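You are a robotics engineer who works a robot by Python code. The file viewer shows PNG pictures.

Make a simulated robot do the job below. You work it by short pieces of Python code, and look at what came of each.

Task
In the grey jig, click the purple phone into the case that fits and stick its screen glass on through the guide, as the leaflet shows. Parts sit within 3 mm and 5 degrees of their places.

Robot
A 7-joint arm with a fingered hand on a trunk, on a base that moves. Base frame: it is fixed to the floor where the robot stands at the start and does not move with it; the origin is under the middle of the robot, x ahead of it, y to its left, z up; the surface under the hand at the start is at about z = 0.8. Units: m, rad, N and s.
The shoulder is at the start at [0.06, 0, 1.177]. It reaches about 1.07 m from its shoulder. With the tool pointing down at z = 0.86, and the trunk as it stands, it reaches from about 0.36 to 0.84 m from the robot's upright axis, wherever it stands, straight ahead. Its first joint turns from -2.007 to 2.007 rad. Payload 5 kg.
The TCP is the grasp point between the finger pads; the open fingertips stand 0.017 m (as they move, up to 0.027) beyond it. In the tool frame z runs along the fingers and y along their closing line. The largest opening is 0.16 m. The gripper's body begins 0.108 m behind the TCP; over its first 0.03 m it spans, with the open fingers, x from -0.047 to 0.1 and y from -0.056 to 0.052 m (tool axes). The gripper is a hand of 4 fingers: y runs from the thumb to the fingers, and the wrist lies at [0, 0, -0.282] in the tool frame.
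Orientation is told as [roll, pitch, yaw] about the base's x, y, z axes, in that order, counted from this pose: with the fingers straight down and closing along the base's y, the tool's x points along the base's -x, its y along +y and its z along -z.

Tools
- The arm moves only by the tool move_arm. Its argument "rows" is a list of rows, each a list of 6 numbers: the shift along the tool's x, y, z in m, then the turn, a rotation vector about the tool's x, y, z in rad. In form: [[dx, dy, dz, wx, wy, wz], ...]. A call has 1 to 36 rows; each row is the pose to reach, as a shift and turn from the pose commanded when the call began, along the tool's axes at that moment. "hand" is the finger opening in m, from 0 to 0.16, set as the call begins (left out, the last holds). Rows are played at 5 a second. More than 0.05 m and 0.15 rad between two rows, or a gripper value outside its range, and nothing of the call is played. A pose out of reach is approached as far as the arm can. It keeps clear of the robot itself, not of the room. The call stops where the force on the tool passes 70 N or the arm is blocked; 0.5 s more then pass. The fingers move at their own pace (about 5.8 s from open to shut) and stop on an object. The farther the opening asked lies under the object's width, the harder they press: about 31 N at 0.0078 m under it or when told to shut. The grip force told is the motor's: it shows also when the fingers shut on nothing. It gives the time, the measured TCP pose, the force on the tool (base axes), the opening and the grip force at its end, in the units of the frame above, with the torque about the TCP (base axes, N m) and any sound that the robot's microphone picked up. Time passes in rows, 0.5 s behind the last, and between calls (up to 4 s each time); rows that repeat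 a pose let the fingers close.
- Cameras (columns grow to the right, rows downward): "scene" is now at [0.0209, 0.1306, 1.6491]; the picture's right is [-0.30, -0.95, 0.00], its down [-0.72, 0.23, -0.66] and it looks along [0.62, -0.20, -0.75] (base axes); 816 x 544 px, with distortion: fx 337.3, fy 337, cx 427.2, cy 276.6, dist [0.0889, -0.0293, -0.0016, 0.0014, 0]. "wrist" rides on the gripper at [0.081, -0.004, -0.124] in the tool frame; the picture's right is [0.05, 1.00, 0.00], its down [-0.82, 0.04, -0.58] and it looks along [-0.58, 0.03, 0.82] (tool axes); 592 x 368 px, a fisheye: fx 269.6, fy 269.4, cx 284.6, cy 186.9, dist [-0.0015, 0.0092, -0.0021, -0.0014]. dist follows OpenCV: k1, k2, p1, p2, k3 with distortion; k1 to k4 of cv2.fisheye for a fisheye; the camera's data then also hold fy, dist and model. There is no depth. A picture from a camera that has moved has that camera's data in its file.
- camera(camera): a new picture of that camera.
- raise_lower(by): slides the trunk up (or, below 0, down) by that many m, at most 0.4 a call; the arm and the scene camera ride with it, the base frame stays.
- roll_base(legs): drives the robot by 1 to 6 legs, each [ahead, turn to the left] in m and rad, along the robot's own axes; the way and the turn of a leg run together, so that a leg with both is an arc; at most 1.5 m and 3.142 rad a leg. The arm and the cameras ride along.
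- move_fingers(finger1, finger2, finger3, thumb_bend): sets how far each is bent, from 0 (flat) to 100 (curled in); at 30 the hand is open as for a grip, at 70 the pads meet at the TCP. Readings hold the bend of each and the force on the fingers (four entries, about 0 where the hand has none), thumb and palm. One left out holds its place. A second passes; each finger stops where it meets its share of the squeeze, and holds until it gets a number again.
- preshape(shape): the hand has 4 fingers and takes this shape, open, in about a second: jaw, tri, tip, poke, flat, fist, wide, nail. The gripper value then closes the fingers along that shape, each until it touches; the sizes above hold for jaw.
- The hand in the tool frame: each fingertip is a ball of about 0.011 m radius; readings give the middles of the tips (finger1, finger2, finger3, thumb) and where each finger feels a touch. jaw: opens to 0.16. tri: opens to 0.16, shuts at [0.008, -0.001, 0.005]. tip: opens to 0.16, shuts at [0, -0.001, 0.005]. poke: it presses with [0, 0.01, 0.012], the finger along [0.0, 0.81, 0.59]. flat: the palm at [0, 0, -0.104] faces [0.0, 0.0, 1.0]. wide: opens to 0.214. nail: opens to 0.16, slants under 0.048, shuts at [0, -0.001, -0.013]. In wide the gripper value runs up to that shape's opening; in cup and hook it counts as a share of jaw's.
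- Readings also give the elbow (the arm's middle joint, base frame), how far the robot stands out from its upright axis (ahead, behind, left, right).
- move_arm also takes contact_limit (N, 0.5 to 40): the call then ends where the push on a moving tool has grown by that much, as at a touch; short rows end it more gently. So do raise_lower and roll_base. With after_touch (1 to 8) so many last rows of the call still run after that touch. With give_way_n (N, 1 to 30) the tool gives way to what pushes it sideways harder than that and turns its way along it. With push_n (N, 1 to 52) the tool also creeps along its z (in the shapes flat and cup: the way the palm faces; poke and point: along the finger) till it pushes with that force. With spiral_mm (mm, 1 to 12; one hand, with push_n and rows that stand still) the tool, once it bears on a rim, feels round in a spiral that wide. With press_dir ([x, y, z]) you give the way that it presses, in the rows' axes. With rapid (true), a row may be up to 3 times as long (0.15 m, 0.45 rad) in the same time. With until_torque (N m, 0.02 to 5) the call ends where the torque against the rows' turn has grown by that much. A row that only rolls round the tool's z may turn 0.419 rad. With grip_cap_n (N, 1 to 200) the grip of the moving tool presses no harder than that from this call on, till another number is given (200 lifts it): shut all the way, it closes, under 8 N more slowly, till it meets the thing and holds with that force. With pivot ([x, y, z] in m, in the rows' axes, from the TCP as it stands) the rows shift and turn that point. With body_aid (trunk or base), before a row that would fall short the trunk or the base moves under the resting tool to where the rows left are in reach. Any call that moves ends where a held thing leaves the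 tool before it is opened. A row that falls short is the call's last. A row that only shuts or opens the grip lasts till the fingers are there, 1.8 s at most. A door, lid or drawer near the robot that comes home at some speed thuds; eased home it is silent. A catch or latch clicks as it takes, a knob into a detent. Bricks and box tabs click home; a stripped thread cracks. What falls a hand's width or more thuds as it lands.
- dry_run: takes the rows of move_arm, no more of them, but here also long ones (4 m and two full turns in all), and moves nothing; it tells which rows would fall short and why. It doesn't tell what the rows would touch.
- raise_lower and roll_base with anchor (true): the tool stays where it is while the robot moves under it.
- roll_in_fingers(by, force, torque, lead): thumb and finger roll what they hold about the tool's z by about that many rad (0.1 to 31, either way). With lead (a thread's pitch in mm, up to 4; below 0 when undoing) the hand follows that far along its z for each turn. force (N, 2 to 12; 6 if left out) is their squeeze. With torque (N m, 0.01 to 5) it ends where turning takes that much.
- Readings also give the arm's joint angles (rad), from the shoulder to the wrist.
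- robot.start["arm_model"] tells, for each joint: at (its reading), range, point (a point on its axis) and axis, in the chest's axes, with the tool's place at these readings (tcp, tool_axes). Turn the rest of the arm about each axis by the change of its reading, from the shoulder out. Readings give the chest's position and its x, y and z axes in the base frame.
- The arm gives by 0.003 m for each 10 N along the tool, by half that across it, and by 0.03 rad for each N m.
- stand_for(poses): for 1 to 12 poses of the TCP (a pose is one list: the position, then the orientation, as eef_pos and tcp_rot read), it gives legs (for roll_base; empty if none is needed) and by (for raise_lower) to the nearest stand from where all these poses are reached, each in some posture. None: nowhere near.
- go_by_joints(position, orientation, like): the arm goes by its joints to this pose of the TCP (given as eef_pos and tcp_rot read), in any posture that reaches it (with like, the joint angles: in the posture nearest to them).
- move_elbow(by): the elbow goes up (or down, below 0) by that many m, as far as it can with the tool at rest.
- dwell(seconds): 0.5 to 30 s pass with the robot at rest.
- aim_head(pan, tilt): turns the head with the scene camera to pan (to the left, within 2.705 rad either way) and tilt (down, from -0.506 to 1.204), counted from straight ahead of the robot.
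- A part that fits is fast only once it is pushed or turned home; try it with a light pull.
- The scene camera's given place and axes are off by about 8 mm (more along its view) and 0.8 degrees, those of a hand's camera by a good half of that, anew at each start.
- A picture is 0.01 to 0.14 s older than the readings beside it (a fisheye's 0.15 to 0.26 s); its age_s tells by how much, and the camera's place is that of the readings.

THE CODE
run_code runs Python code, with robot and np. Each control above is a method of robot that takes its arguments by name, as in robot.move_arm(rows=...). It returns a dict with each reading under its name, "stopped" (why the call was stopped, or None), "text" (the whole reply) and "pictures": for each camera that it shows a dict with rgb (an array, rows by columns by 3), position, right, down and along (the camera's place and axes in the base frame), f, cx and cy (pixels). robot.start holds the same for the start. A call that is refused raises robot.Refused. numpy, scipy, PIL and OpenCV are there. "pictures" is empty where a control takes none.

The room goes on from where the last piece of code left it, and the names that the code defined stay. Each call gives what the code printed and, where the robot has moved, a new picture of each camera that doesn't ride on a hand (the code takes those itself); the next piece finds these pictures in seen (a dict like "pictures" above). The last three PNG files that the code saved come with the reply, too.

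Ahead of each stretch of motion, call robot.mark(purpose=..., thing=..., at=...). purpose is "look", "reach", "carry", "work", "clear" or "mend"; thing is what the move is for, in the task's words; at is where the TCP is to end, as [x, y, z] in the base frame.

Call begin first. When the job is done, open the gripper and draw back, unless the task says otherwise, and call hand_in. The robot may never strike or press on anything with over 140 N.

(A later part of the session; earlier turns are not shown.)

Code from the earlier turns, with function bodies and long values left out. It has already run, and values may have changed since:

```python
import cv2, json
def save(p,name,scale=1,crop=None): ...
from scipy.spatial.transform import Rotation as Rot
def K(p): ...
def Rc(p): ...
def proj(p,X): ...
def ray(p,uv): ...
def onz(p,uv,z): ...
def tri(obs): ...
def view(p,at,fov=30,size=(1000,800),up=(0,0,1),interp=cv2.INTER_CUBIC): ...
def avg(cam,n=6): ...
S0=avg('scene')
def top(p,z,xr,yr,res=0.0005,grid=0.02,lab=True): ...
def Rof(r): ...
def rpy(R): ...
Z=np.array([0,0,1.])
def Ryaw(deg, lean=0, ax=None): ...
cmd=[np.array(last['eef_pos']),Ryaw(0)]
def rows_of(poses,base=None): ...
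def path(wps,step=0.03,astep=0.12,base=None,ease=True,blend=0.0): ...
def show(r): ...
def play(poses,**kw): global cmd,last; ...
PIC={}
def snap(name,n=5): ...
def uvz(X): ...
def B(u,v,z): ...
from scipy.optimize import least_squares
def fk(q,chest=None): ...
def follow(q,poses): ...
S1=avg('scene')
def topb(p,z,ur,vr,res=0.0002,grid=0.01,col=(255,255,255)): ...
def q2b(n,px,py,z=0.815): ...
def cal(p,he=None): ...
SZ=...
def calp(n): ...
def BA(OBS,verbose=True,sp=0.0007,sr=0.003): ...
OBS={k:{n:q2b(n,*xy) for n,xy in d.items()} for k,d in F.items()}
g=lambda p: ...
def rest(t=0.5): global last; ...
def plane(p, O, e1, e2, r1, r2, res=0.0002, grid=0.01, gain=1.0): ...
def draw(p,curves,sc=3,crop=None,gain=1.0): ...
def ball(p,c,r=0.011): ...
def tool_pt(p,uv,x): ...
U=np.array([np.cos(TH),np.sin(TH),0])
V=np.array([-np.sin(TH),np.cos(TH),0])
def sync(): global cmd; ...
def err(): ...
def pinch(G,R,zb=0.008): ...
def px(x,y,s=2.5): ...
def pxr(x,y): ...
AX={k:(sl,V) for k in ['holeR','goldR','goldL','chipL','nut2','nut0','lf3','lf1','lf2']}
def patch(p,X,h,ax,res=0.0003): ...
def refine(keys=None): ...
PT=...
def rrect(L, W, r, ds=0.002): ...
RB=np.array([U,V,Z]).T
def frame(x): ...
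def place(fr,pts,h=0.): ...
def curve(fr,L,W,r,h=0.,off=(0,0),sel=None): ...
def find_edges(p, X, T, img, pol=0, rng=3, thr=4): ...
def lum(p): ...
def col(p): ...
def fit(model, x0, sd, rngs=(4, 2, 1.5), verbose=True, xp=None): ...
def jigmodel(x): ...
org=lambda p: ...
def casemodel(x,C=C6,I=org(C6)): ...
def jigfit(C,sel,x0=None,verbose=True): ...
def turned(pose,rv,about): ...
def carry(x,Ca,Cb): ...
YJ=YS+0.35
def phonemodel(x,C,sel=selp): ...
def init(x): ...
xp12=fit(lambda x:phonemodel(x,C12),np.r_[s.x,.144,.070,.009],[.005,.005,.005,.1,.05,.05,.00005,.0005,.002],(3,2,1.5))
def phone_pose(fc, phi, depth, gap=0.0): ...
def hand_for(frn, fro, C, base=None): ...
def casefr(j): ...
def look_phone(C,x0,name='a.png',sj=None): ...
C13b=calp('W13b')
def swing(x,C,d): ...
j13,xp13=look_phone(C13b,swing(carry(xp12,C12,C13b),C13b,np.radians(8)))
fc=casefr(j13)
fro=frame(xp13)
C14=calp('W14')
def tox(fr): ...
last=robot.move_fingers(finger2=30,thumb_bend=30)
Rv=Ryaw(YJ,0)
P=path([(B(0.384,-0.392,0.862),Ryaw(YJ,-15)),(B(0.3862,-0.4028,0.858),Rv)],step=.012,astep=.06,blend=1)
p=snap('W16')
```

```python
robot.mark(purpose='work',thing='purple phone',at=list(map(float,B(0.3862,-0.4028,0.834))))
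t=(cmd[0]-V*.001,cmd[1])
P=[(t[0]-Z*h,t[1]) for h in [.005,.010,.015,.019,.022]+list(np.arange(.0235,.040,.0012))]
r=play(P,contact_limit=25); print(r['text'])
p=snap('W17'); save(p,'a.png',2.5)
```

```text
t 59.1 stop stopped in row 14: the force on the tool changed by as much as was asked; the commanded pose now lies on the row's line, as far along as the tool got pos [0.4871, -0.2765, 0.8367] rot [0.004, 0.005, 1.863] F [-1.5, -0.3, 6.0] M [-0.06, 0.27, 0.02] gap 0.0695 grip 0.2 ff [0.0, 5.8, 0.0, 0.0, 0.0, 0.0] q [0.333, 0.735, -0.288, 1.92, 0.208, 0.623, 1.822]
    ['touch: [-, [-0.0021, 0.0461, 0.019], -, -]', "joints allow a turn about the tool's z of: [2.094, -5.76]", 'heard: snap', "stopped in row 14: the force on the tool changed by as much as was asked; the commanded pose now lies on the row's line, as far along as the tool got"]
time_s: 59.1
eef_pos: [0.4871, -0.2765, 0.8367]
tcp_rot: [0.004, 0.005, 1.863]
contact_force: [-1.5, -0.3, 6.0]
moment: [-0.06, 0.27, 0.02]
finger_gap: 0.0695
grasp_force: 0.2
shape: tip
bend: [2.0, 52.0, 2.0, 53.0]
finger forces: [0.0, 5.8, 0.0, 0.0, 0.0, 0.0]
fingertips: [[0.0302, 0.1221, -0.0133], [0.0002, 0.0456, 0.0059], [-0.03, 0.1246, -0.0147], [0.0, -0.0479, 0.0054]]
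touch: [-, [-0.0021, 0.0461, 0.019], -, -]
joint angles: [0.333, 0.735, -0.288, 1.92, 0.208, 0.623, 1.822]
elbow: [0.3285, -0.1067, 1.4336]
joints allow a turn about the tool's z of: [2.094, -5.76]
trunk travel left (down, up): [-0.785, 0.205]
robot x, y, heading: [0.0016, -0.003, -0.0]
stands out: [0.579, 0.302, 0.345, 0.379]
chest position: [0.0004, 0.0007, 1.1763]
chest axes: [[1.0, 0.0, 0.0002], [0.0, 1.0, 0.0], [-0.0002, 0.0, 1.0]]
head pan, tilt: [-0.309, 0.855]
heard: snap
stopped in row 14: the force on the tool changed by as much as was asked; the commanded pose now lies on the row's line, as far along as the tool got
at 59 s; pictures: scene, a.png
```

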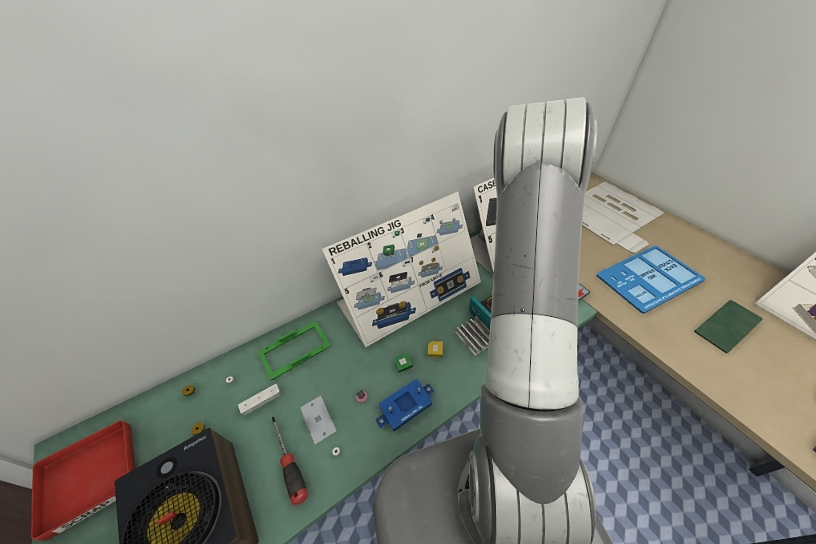

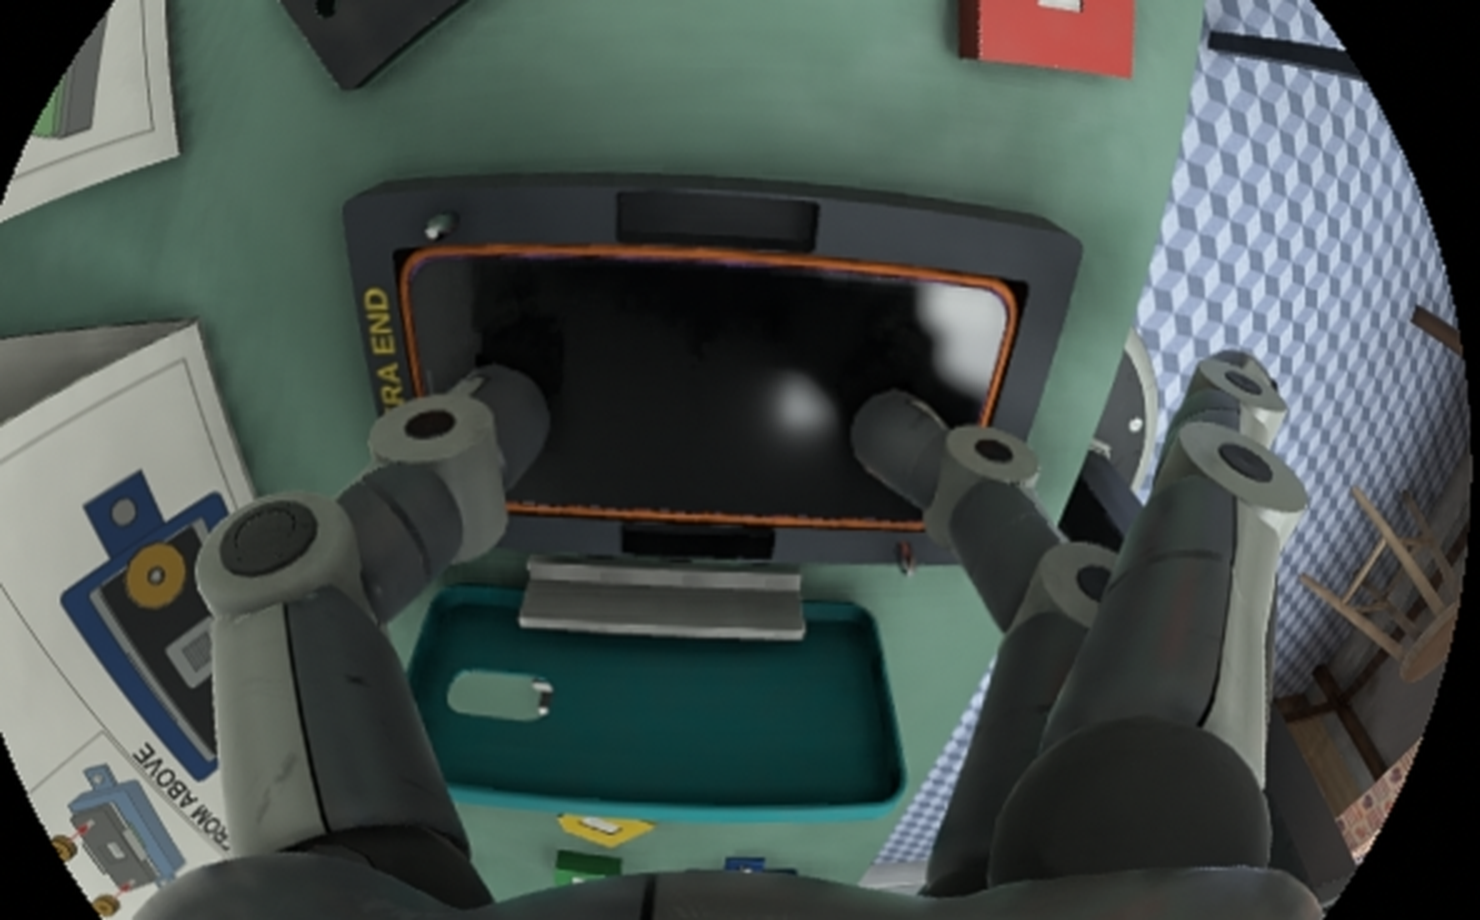

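```python
t=turned(cmd,V*np.radians(3),cmd[0]-U*.046-Z*.018)
print(uvz(t[0]-cmd[0]))
t1=turned(cmd,V*np.radians(1.5),cmd[0]-U*.046-Z*.018)
P=[(t1[0]+Z*.001,t1[1])]+[(t[0]-Z*h,t[1]) for h in np.arange(-.001,.012,.0012)]
r=play(P,contact_limit=20)
```

```text
[ 0.0009  0.     -0.0024]
t 61.4 stop stopped in row 9: the force on the tool changed by as much as was asked; the commanded pose now lies on the row's line, as far along as the tool got pos [0.4908, -0.2767, 0.8366] rot [0.008, 0.005, 1.861] F [0.2, -0.4, 3.4] M [0.03, -0.15, -0.06] gap 0.0715 grip 0.0 ff [0.1, 0.0, 0.0, 0.0, 3.0, 0.0] q [0.323, 0.742, -0.295, 1.909, 0.208, 0.632, 1.826]
    ['touch: [-, -, -, [-0.0041, -0.0563, 0.0182]]', "joints allow a turn about the tool's z of: [2.094, -5.76]", "stopped in row 9: the force on the tool changed by as much as was asked; the commanded pose now lies on the row's line, as far along as the tool got"]
at 61 s; pictures: scene
```

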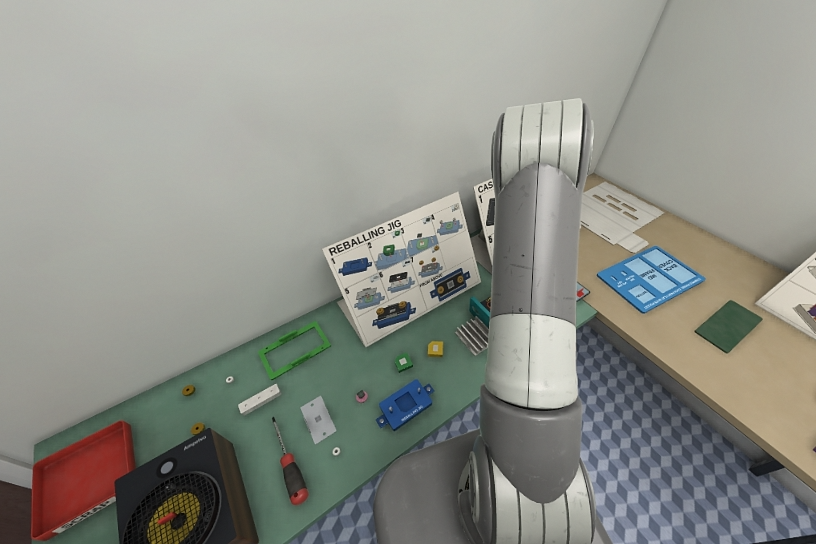

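```python
SE=np.zeros(6)
def scene_obs(S,keys,he):
    out={}
    for k in keys:
        X=PT[k]; h=SZ.get(k,(.009,.009)); h=(max(h[0],.016),max(h[1],.016)); ax=AX.get(k,(U,V)); C=cal(S,he)
        ref=min(OBS[k],key=lambda n:np.linalg.norm(X-PIC[n]['position']))
        T=cv2.GaussianBlur(patch(calp(ref),X,h,ax),(0,0),5); I=patch(C,X,(h[0]+.012,h[1]+.012),ax)
        m=cv2.matchTemplate(I,T,cv2.TM_CCOEFF_NORMED); _,cc,_,loc=cv2.minMaxLoc(m)
        if cc>.7: out[k]=proj(C,X-ax[0]*(loc[1]-40)*.0003-ax[1]*(loc[0]-40)*.0003)[0]
    return out
so=scene_obs(S0,['text','win','yel','grn','goldR','goldL','chipL','nut0','nut2','lf3','lf1'],SE); so.update(scene_obs(S1,['red','gl'],SE))
s=least_squares(lambda x:np.r_[np.concatenate([(proj(cal(S0,x),PT[k])[0]-uv)/.3 for k,uv in so.items()]),x[:3]/.007,x[3:]/.012],SE,method='lm'); SE=s.x; print(SE,list(so),s.fun[:-6]*.3)
CS=cal(S0,SE)
save(topb(CS,0.803,(0.52,0.78),(-0.02,0.34),0.00025,0.02),'a.png')
save(view(calp('W0'),B(.65,.16,.805),25,(900,700),up=U),'b.png')
```

```text
[ 0.0035  0.0047  0.0035 -0.0015 -0.0046 -0.0003] ['text', 'win', 'yel', 'grn', 'goldL', 'chipL', 'nut0', 'nut2', 'lf3', 'lf1', 'red', 'gl'] [-0.1745  0.1127 -0.2318 -0.2033  0.1111  0.1655  0.0747 -0.1567 -0.0801 -0.0431 -0.0232 -0.0607 -0.3929 -0.0329  0.3624 -0.1736  0.1394  0.1872  0.0588
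 -0.1969 -0.05    0.2591  0.1885  0.1437]
at 61 s; pictures: a.png, b.png
```

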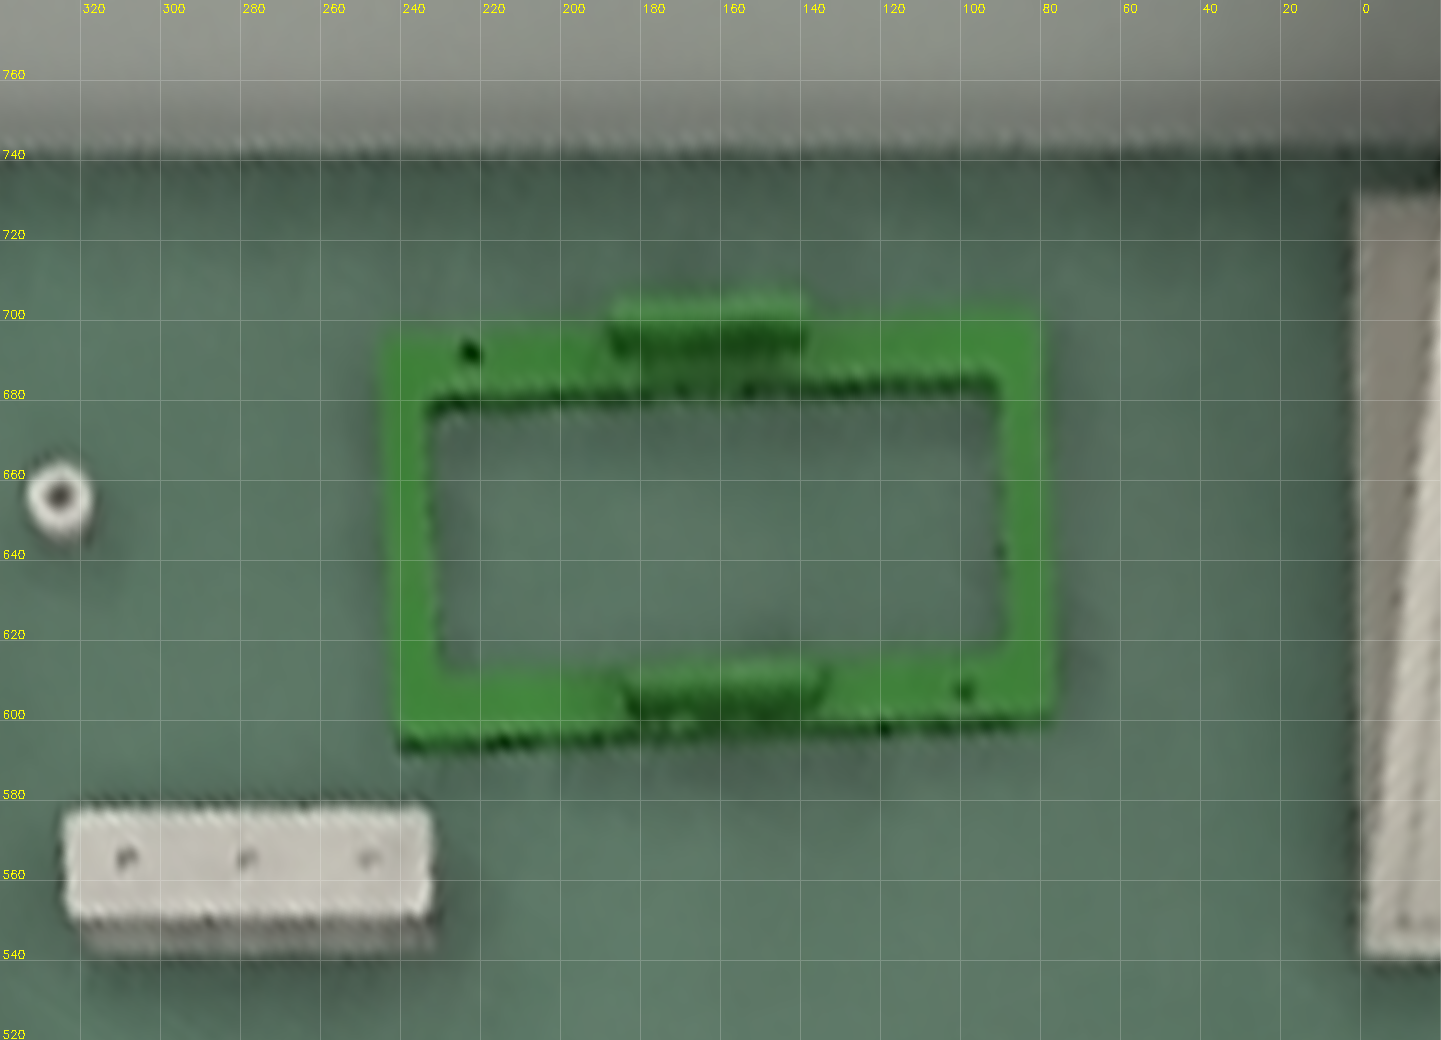

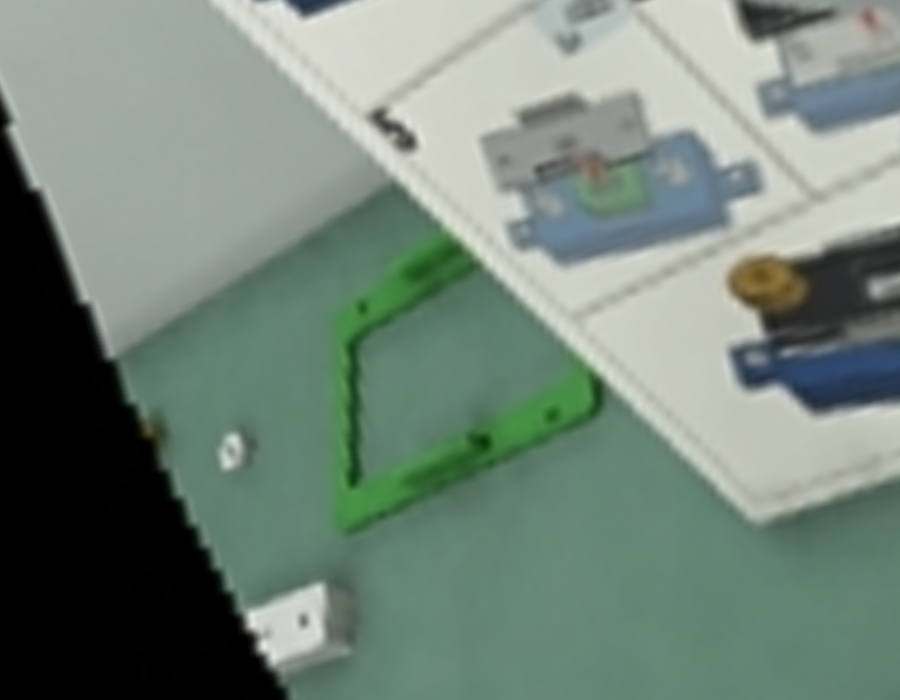

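```python
cur=[(np.array([B(u,v,0) for v in np.linspace(.5,3,60)]),c) for u,c in [(.72,(255,0,0)),(.745,(255,255,0)),(.77,(0,255,0))]]
save(draw(CS,cur,12,(0,430,70,510),1.5),'a.png')
cur=[(np.array([B(u,v,.80) for v in np.linspace(-1.4,-.6,60)]),c) for u,c in [(.7435,(255,255,0))]]
save(draw(calp('W1'),cur,10,(220,300,340,368),1.2)[::-1,::-1],'b.png')
YG=16.5-90+2.2
wpg=[(B(0.39,-0.39,0.96),Ryaw(-245)),(B(0.42,-0.1,0.99),Ryaw(-170)),(B(0.50,0.15,0.98),Ryaw(-95)),(B(0.60,0.1605,0.92),Ryaw(YG-3))]
print(robot.dry_run(rows=rows_of(wpg+[(B(0.647,0.1605,0.82),Ryaw(YG-3))]))['text'])
```

```text
every row is in reach
fingertips at the last pose, as now bent (base frame): [[0.682, 0.4, 0.829], [0.616, 0.35, 0.811], [0.7, 0.342, 0.831], [0.525, 0.324, 0.813]]
at 61 s; pictures: scene, a.png, b.png
```

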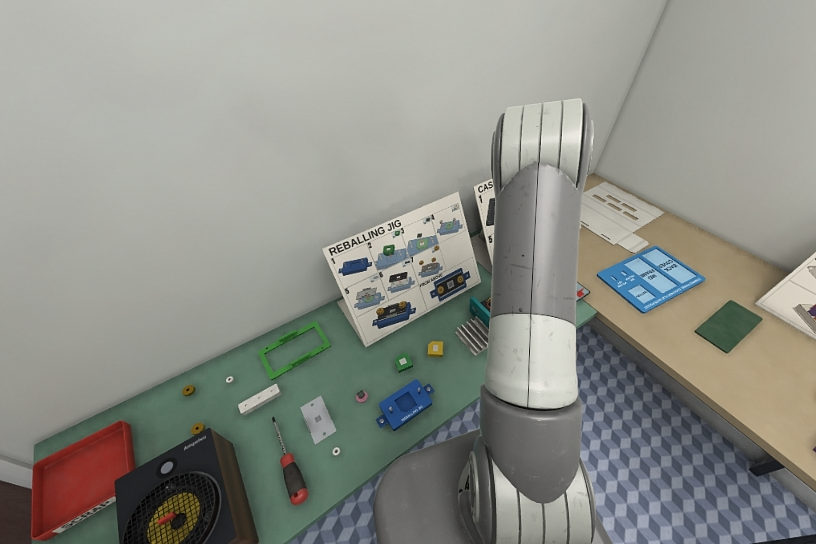

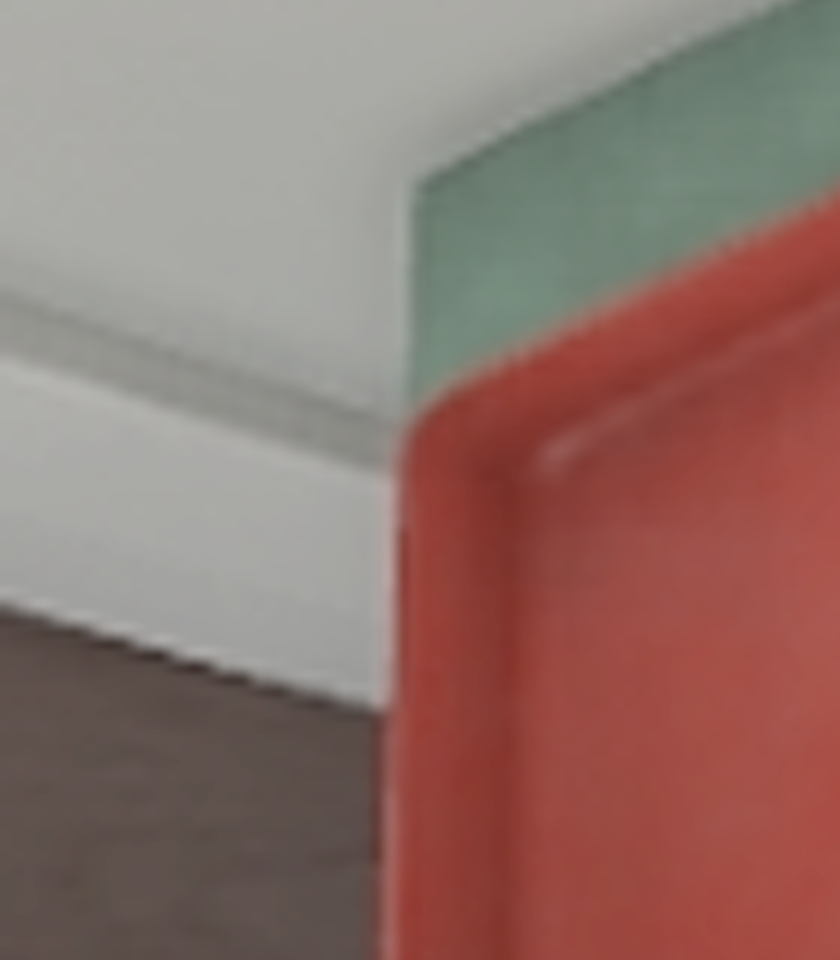

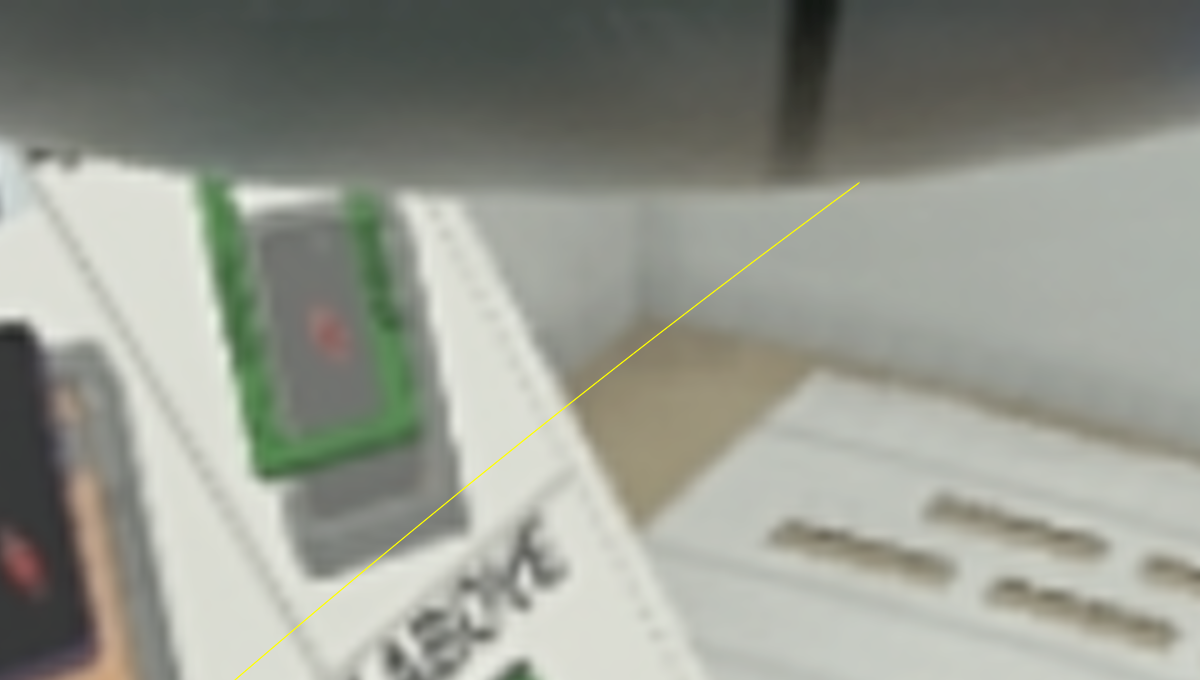

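```python
sync()
robot.mark(purpose='clear',thing='purple phone',at=list(map(float,B(0.39,-0.40,0.92))))
r=play(path([(B(0.39,-0.403,0.87),Ryaw(-253)),(B(0.39,-0.40,0.92),Ryaw(-243))],step=.03),hand=0.112,grip_cap_n=12)
last=robot.preshape(shape='jaw'); show(last)
p=snap('W18'); save(p,'b.png',2.5)
robot.mark(purpose='reach',thing='guide',at=list(map(float,B(0.647,0.1605,0.82))))
sync()
P=path([(B(0.395,-0.33,0.965),Ryaw(-225)),(B(0.43,-0.05,0.98),Ryaw(-150)),(B(0.51,0.14,0.96),Ryaw(-92)),(B(0.615,0.1605,0.885),Ryaw(YG))],step=.045,astep=.14,blend=2)
print(len(P))
r=play(P,hand=0.112); rest(); err(); print(last['fingertips'],last['bend'])
p=snap('W19'); save(p,'a.png',2.5)
```

```text
t 62.8 stop None pos [0.4862, -0.2733, 0.919] rot [0.011, 0.003, 2.042] F [0.0, -0.6, -0.5] M [-0.06, 0.03, -0.02] gap 0.1101 grip 0.1 ff [0.0, 0.0, 0.1, 0.0, 0.0, 0.0] q [0.291, 0.569, -0.332, 1.934, 0.056, 0.798, 1.681]
    ["joints allow a turn about the tool's z of: [2.967, -5.411]"]
t 63.7 stop None pos [0.4864, -0.2752, 0.9188] rot [0.011, 0.003, 2.041] F [1.0, -0.7, -0.4] M [0.0, 0.01, -0.03] gap 0.1588 grip 0.1 ff [0.0, 0.0, 0.0, 0.0, 0.0, 0.0] q [0.291, 0.571, -0.332, 1.929, 0.056, 0.801, 1.682]
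24
t 69.0 stop None pos [0.5435, 0.3314, 0.8884] rot [-0.001, 0.003, -1.244] F [0.4, 0.2, -0.2] M [0.02, -0.07, 0.01] gap 0.1111 grip 0.0 ff [0.0, 0.0, 0.0, 0.0, 0.1, 0.0] q [-0.337, 0.782, 0.36, 1.653, -0.595, 0.902, 0.295]
    ["joints allow a turn about the tool's z of: [4.363, -3.491]"]
t 69.5 stop None pos [0.5439, 0.331, 0.8885] rot [-0.001, 0.004, -1.246] F [-1.0, -0.4, 0.2] M [0.02, 0.02, -0.01] gap 0.1111 grip 0.0 ff [0.1, 0.1, 0.1, 0.0, 0.0, 0.0] q [-0.337, 0.78, 0.358, 1.656, -0.593, 0.897, 0.298]
    ['mean force: [0.01, 0.05, -0.01]']
meas-cmd uvz mm [0.5111 2.3934 3.5   ] rot deg [ 0.2269  0.0659 -0.0904]
[[0.03, 0.0661, 0.0063], [0.0003, 0.0666, 0.0061], [-0.03, 0.066, 0.0053], [0.0002, -0.0689, 0.0036]] [42.0, 42.0, 42.0, 42.0]
at 69 s; pictures: scene, b.png, a.png
```

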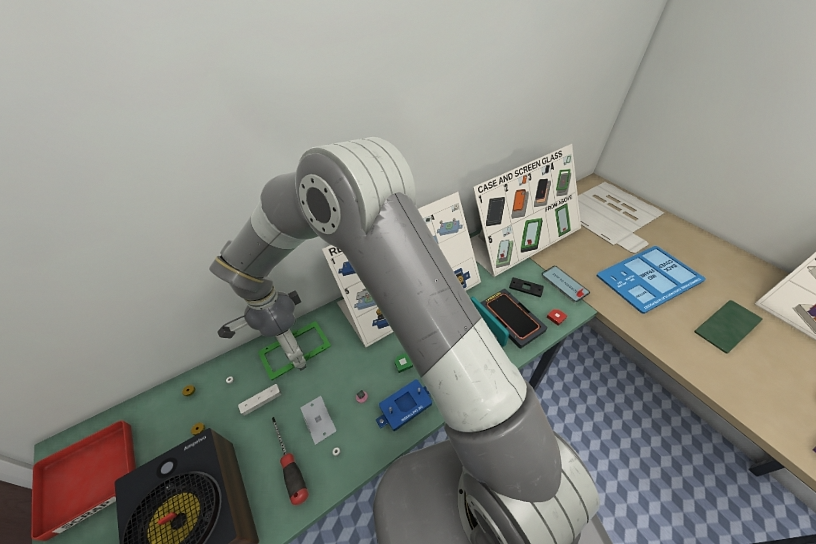

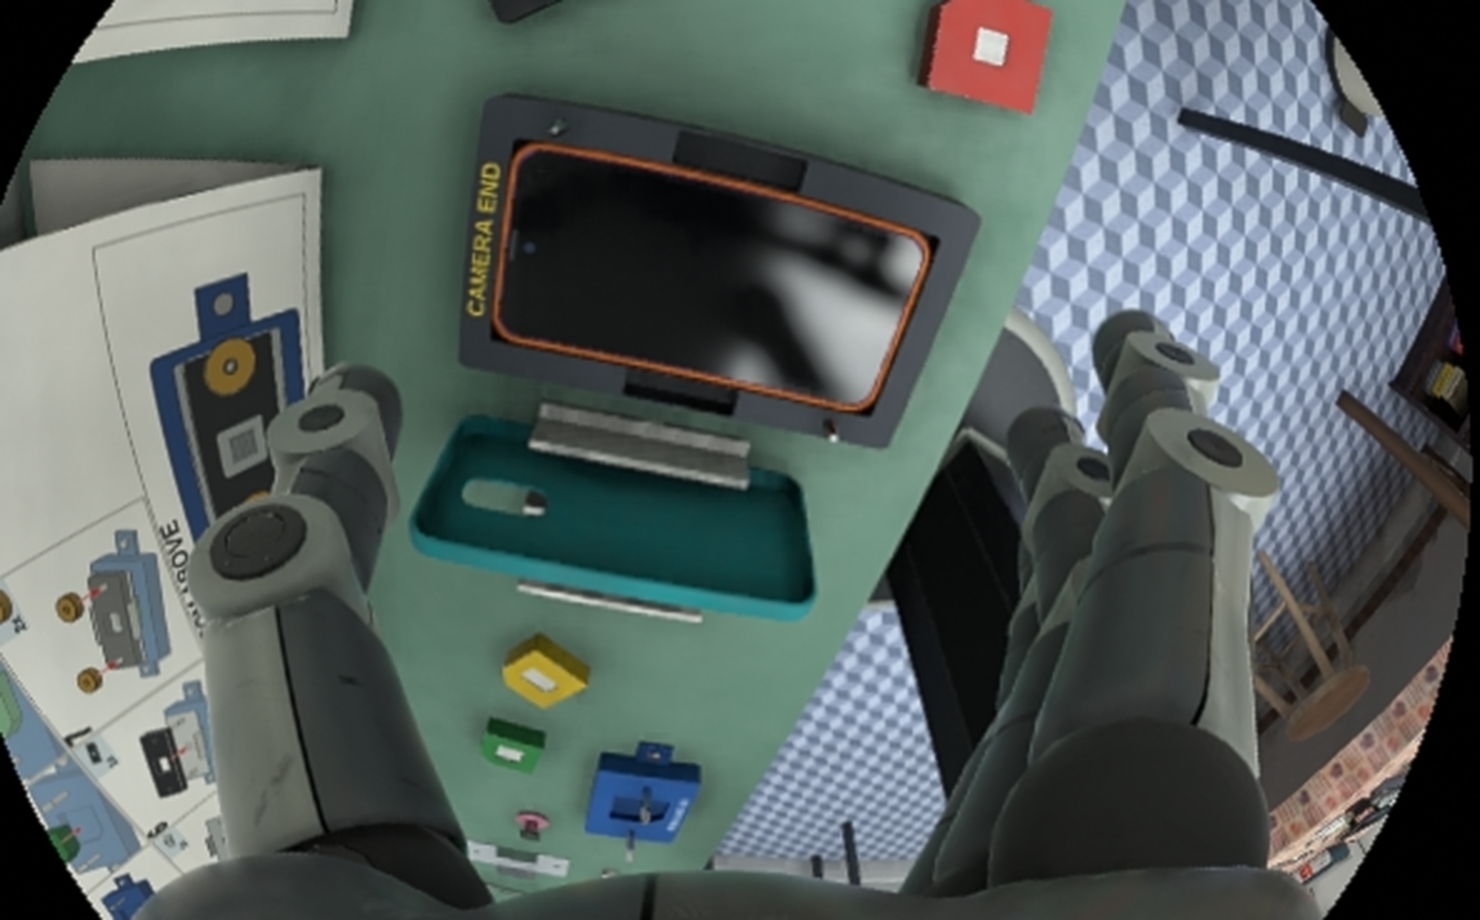

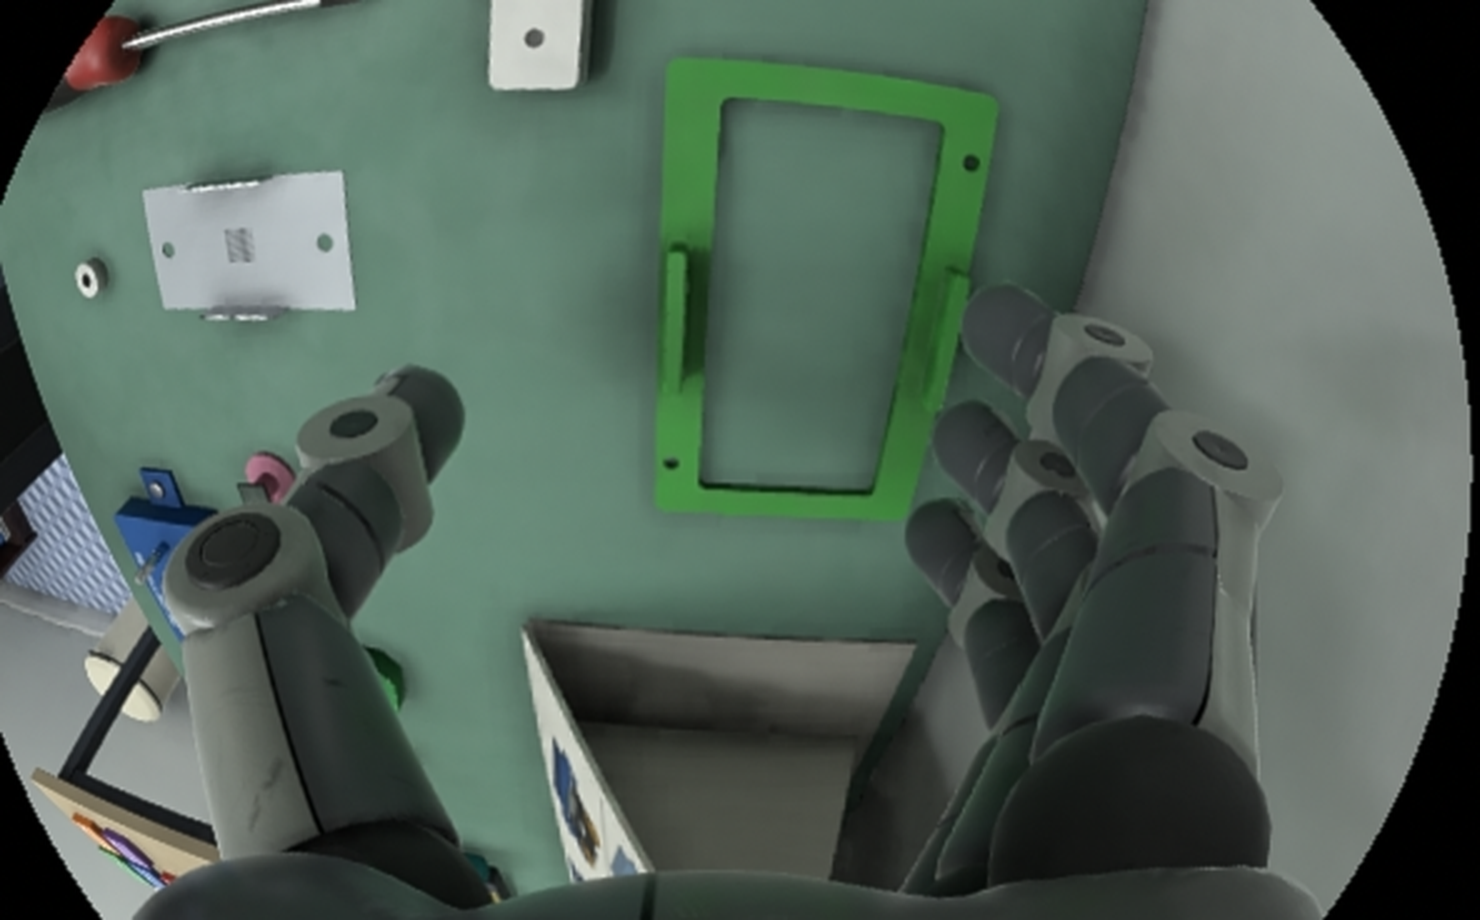

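```python
C19=calp('W19'); print(uvz(C19['position']))
save(topb(C19,0.805,(0.58,0.76),(0.06,0.26),0.00015,0.01),'a.png')
print([uvz(tri([(C19,a),(CS,proj(CS,b)[0])])[0]) for a,b in [(px(971,163),B(.692,.2225,.803)),(px(671,462),B(.607,.099,.803)),(px(678,250),B(.612,.185,.803)),(px(672,391),B(.6135,.133,.803))]])
print(tool_pt(C19,px(1220,450),.043),tool_pt(C19,px(1283,485),.043))
```

```text
[0.6121 0.2456 1.0117]
[array([0.7005, 0.2241, 0.7915]), array([0.6102, 0.0987, 0.7985]), array([0.6074, 0.1848, 0.8095]), array([0.6095, 0.1336, 0.8079])]
[ 0.043   0.079  -0.0541] [ 0.043   0.0873 -0.0625]
at 69 s; pictures: a.png
```

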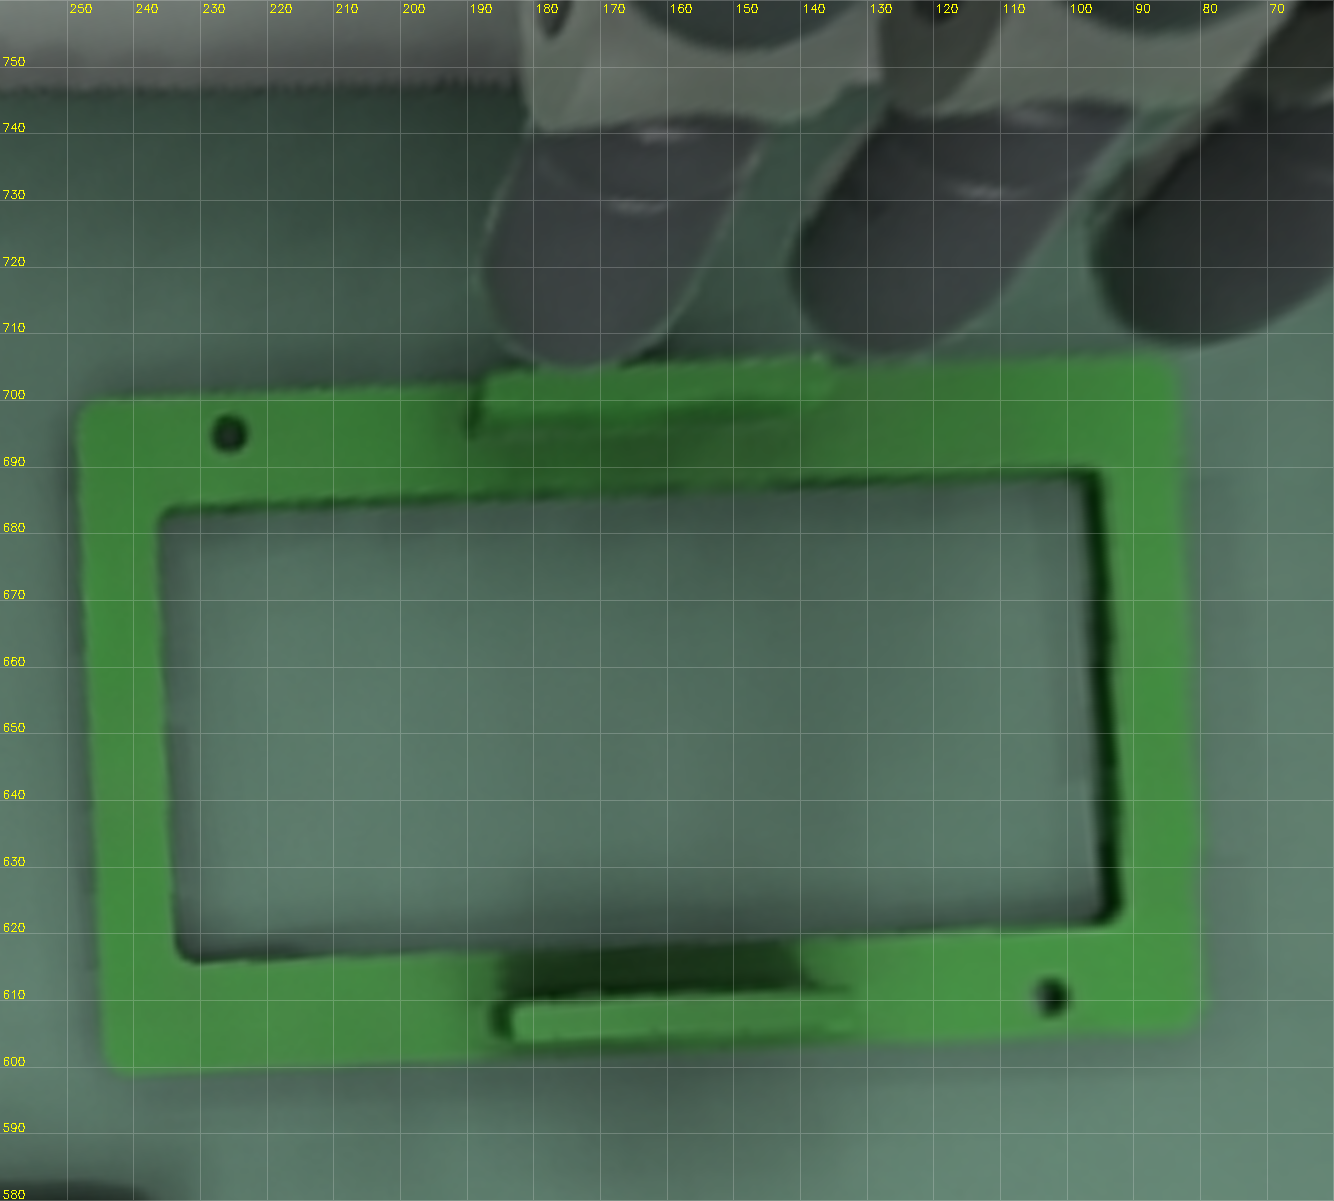

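```python
sync()
Rg=Ryaw(YG+0.1)
P=path([(B(0.6525,0.163,0.848),Rg),(B(0.6525,0.163,0.824),Rg)],step=.01,ease=False,blend=.8)+[(B(0.6525,0.163,z),Rg) for z in np.arange(.822,.811,-.0015)]
r=play(P,contact_limit=3); print(uvz(last['eef_pos']))
p=snap('W20'); save(p,'a.png',2.5)
```

```text
t 74.3 stop stopped in row 14: the force on the tool changed by as much as was asked; the commanded pose now lies on the row's line, as far along as the tool got pos [0.5788, 0.342, 0.8169] rot [0.0, 0.002, -1.24] F [0.1, -0.2, 1.2] M [-0.06, -0.06, -0.02] gap 0.1113 grip 0.1 ff [0.0, 0.2, 0.5, 0.1, 0.0, 0.1] q [-0.365, 0.967, 0.318, 1.496, -0.613, 0.862, 0.283]
    ['touch: [-, -, [-0.0328, 0.0694, 0.0182], -]', "joints allow a turn about the tool's z of: [4.014, -3.491]", "stopped in row 14: the force on the tool changed by as much as was asked; the commanded pose now lies on the row's line, as far along as the tool got"]
[0.6521 0.1635 0.8169]
at 74 s; pictures: scene, a.png
```

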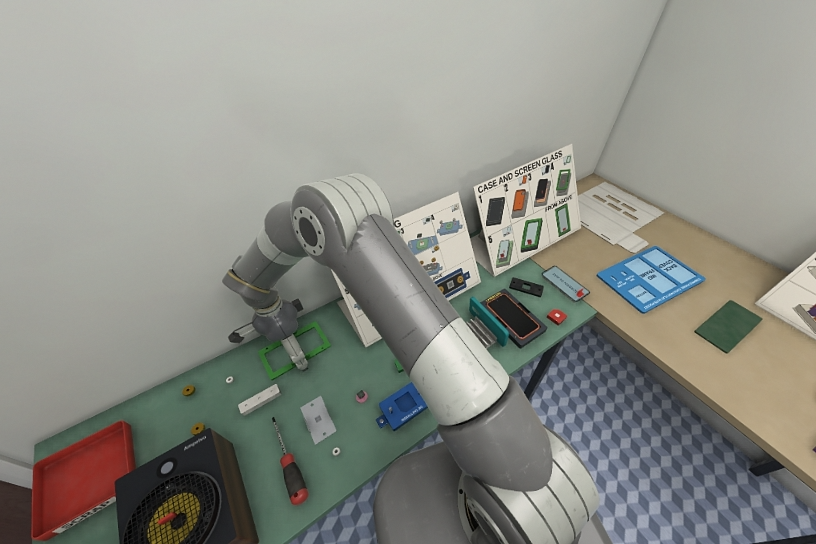

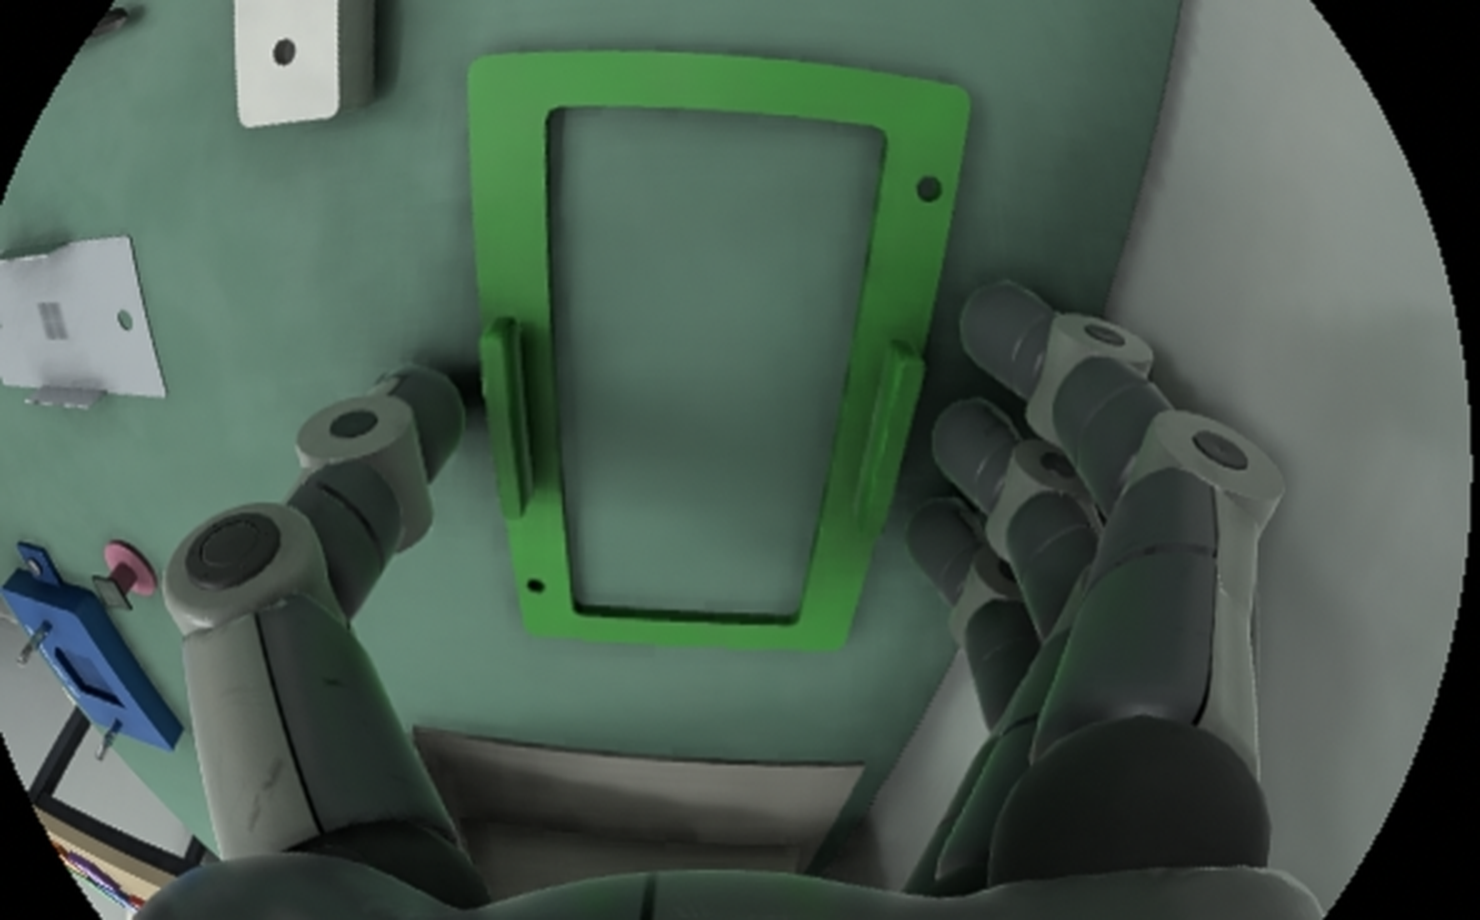

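```python
r=play([(cmd[0]+Z*.0004,cmd[1])]*4,hand=0.086,grip_cap_n=12); print(last['fingertips'],last['bend'],uvz(last['eef_pos']))
p=snap('W21'); save(p,'a.png',2.5)
grn=lambda p:col(p)@[-.5,1,-.5]
C20=calp('W20')
def gmodel(x):
    fr=frame([x[0],x[1],x[2],0,0,x[3]]); out=[]
    for C in (C19,C20):
        out+= [(C,*curve(fr,x[4],x[5],.004),grn(C),-1),(C,*curve(fr,x[6],x[7],.003),grn(C),1)]
    return out
xg=fit(gmodel,[.653,.163,.802,np.radians(92.3),.168,.103,.143,.069],[.003,.003,.003,.02,.003,.003,.003,.003]); print(xg*1000,np.degrees(xg[3]))
```

```text
t 75.8 stop None pos [0.5785, 0.3428, 0.8188] rot [0.002, 0.006, -1.239] F [0.4, -0.2, 0.9] M [0.1, -0.07, 0.02] gap 0.0891 grip 11.8 ff [3.4, 4.4, 4.3, 0.0, 10.9, 0.0] q [-0.363, 0.965, 0.319, 1.497, -0.611, 0.86, 0.281]
    ['mean force: [0.25, 0.3, 0.82]', 'touch: [[0.029, 0.0474, 0.0137], [-0.0002, 0.0457, 0.0069], [-0.0279, 0.0462, 0.007], [-0.0009, -0.0498, 0.0041]]', "joints allow a turn about the tool's z of: [4.014, -3.491]"]
[[0.0302, 0.052, 0.0062], [-0.0006, 0.0542, 0.0062], [-0.0298, 0.0536, 0.0058], [-0.0001, -0.0604, 0.0036]] [49.0, 48.0, 48.0, 47.0] [0.652  0.1644 0.8188]
n 609 med 0.21 inl 0.66
[ 653.9222  162.9731  802.2502 1612.957   167.3686  103.8601  144.4806   68.8476] 92.41563106052162
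at 76 s; pictures: scene, a.png
```

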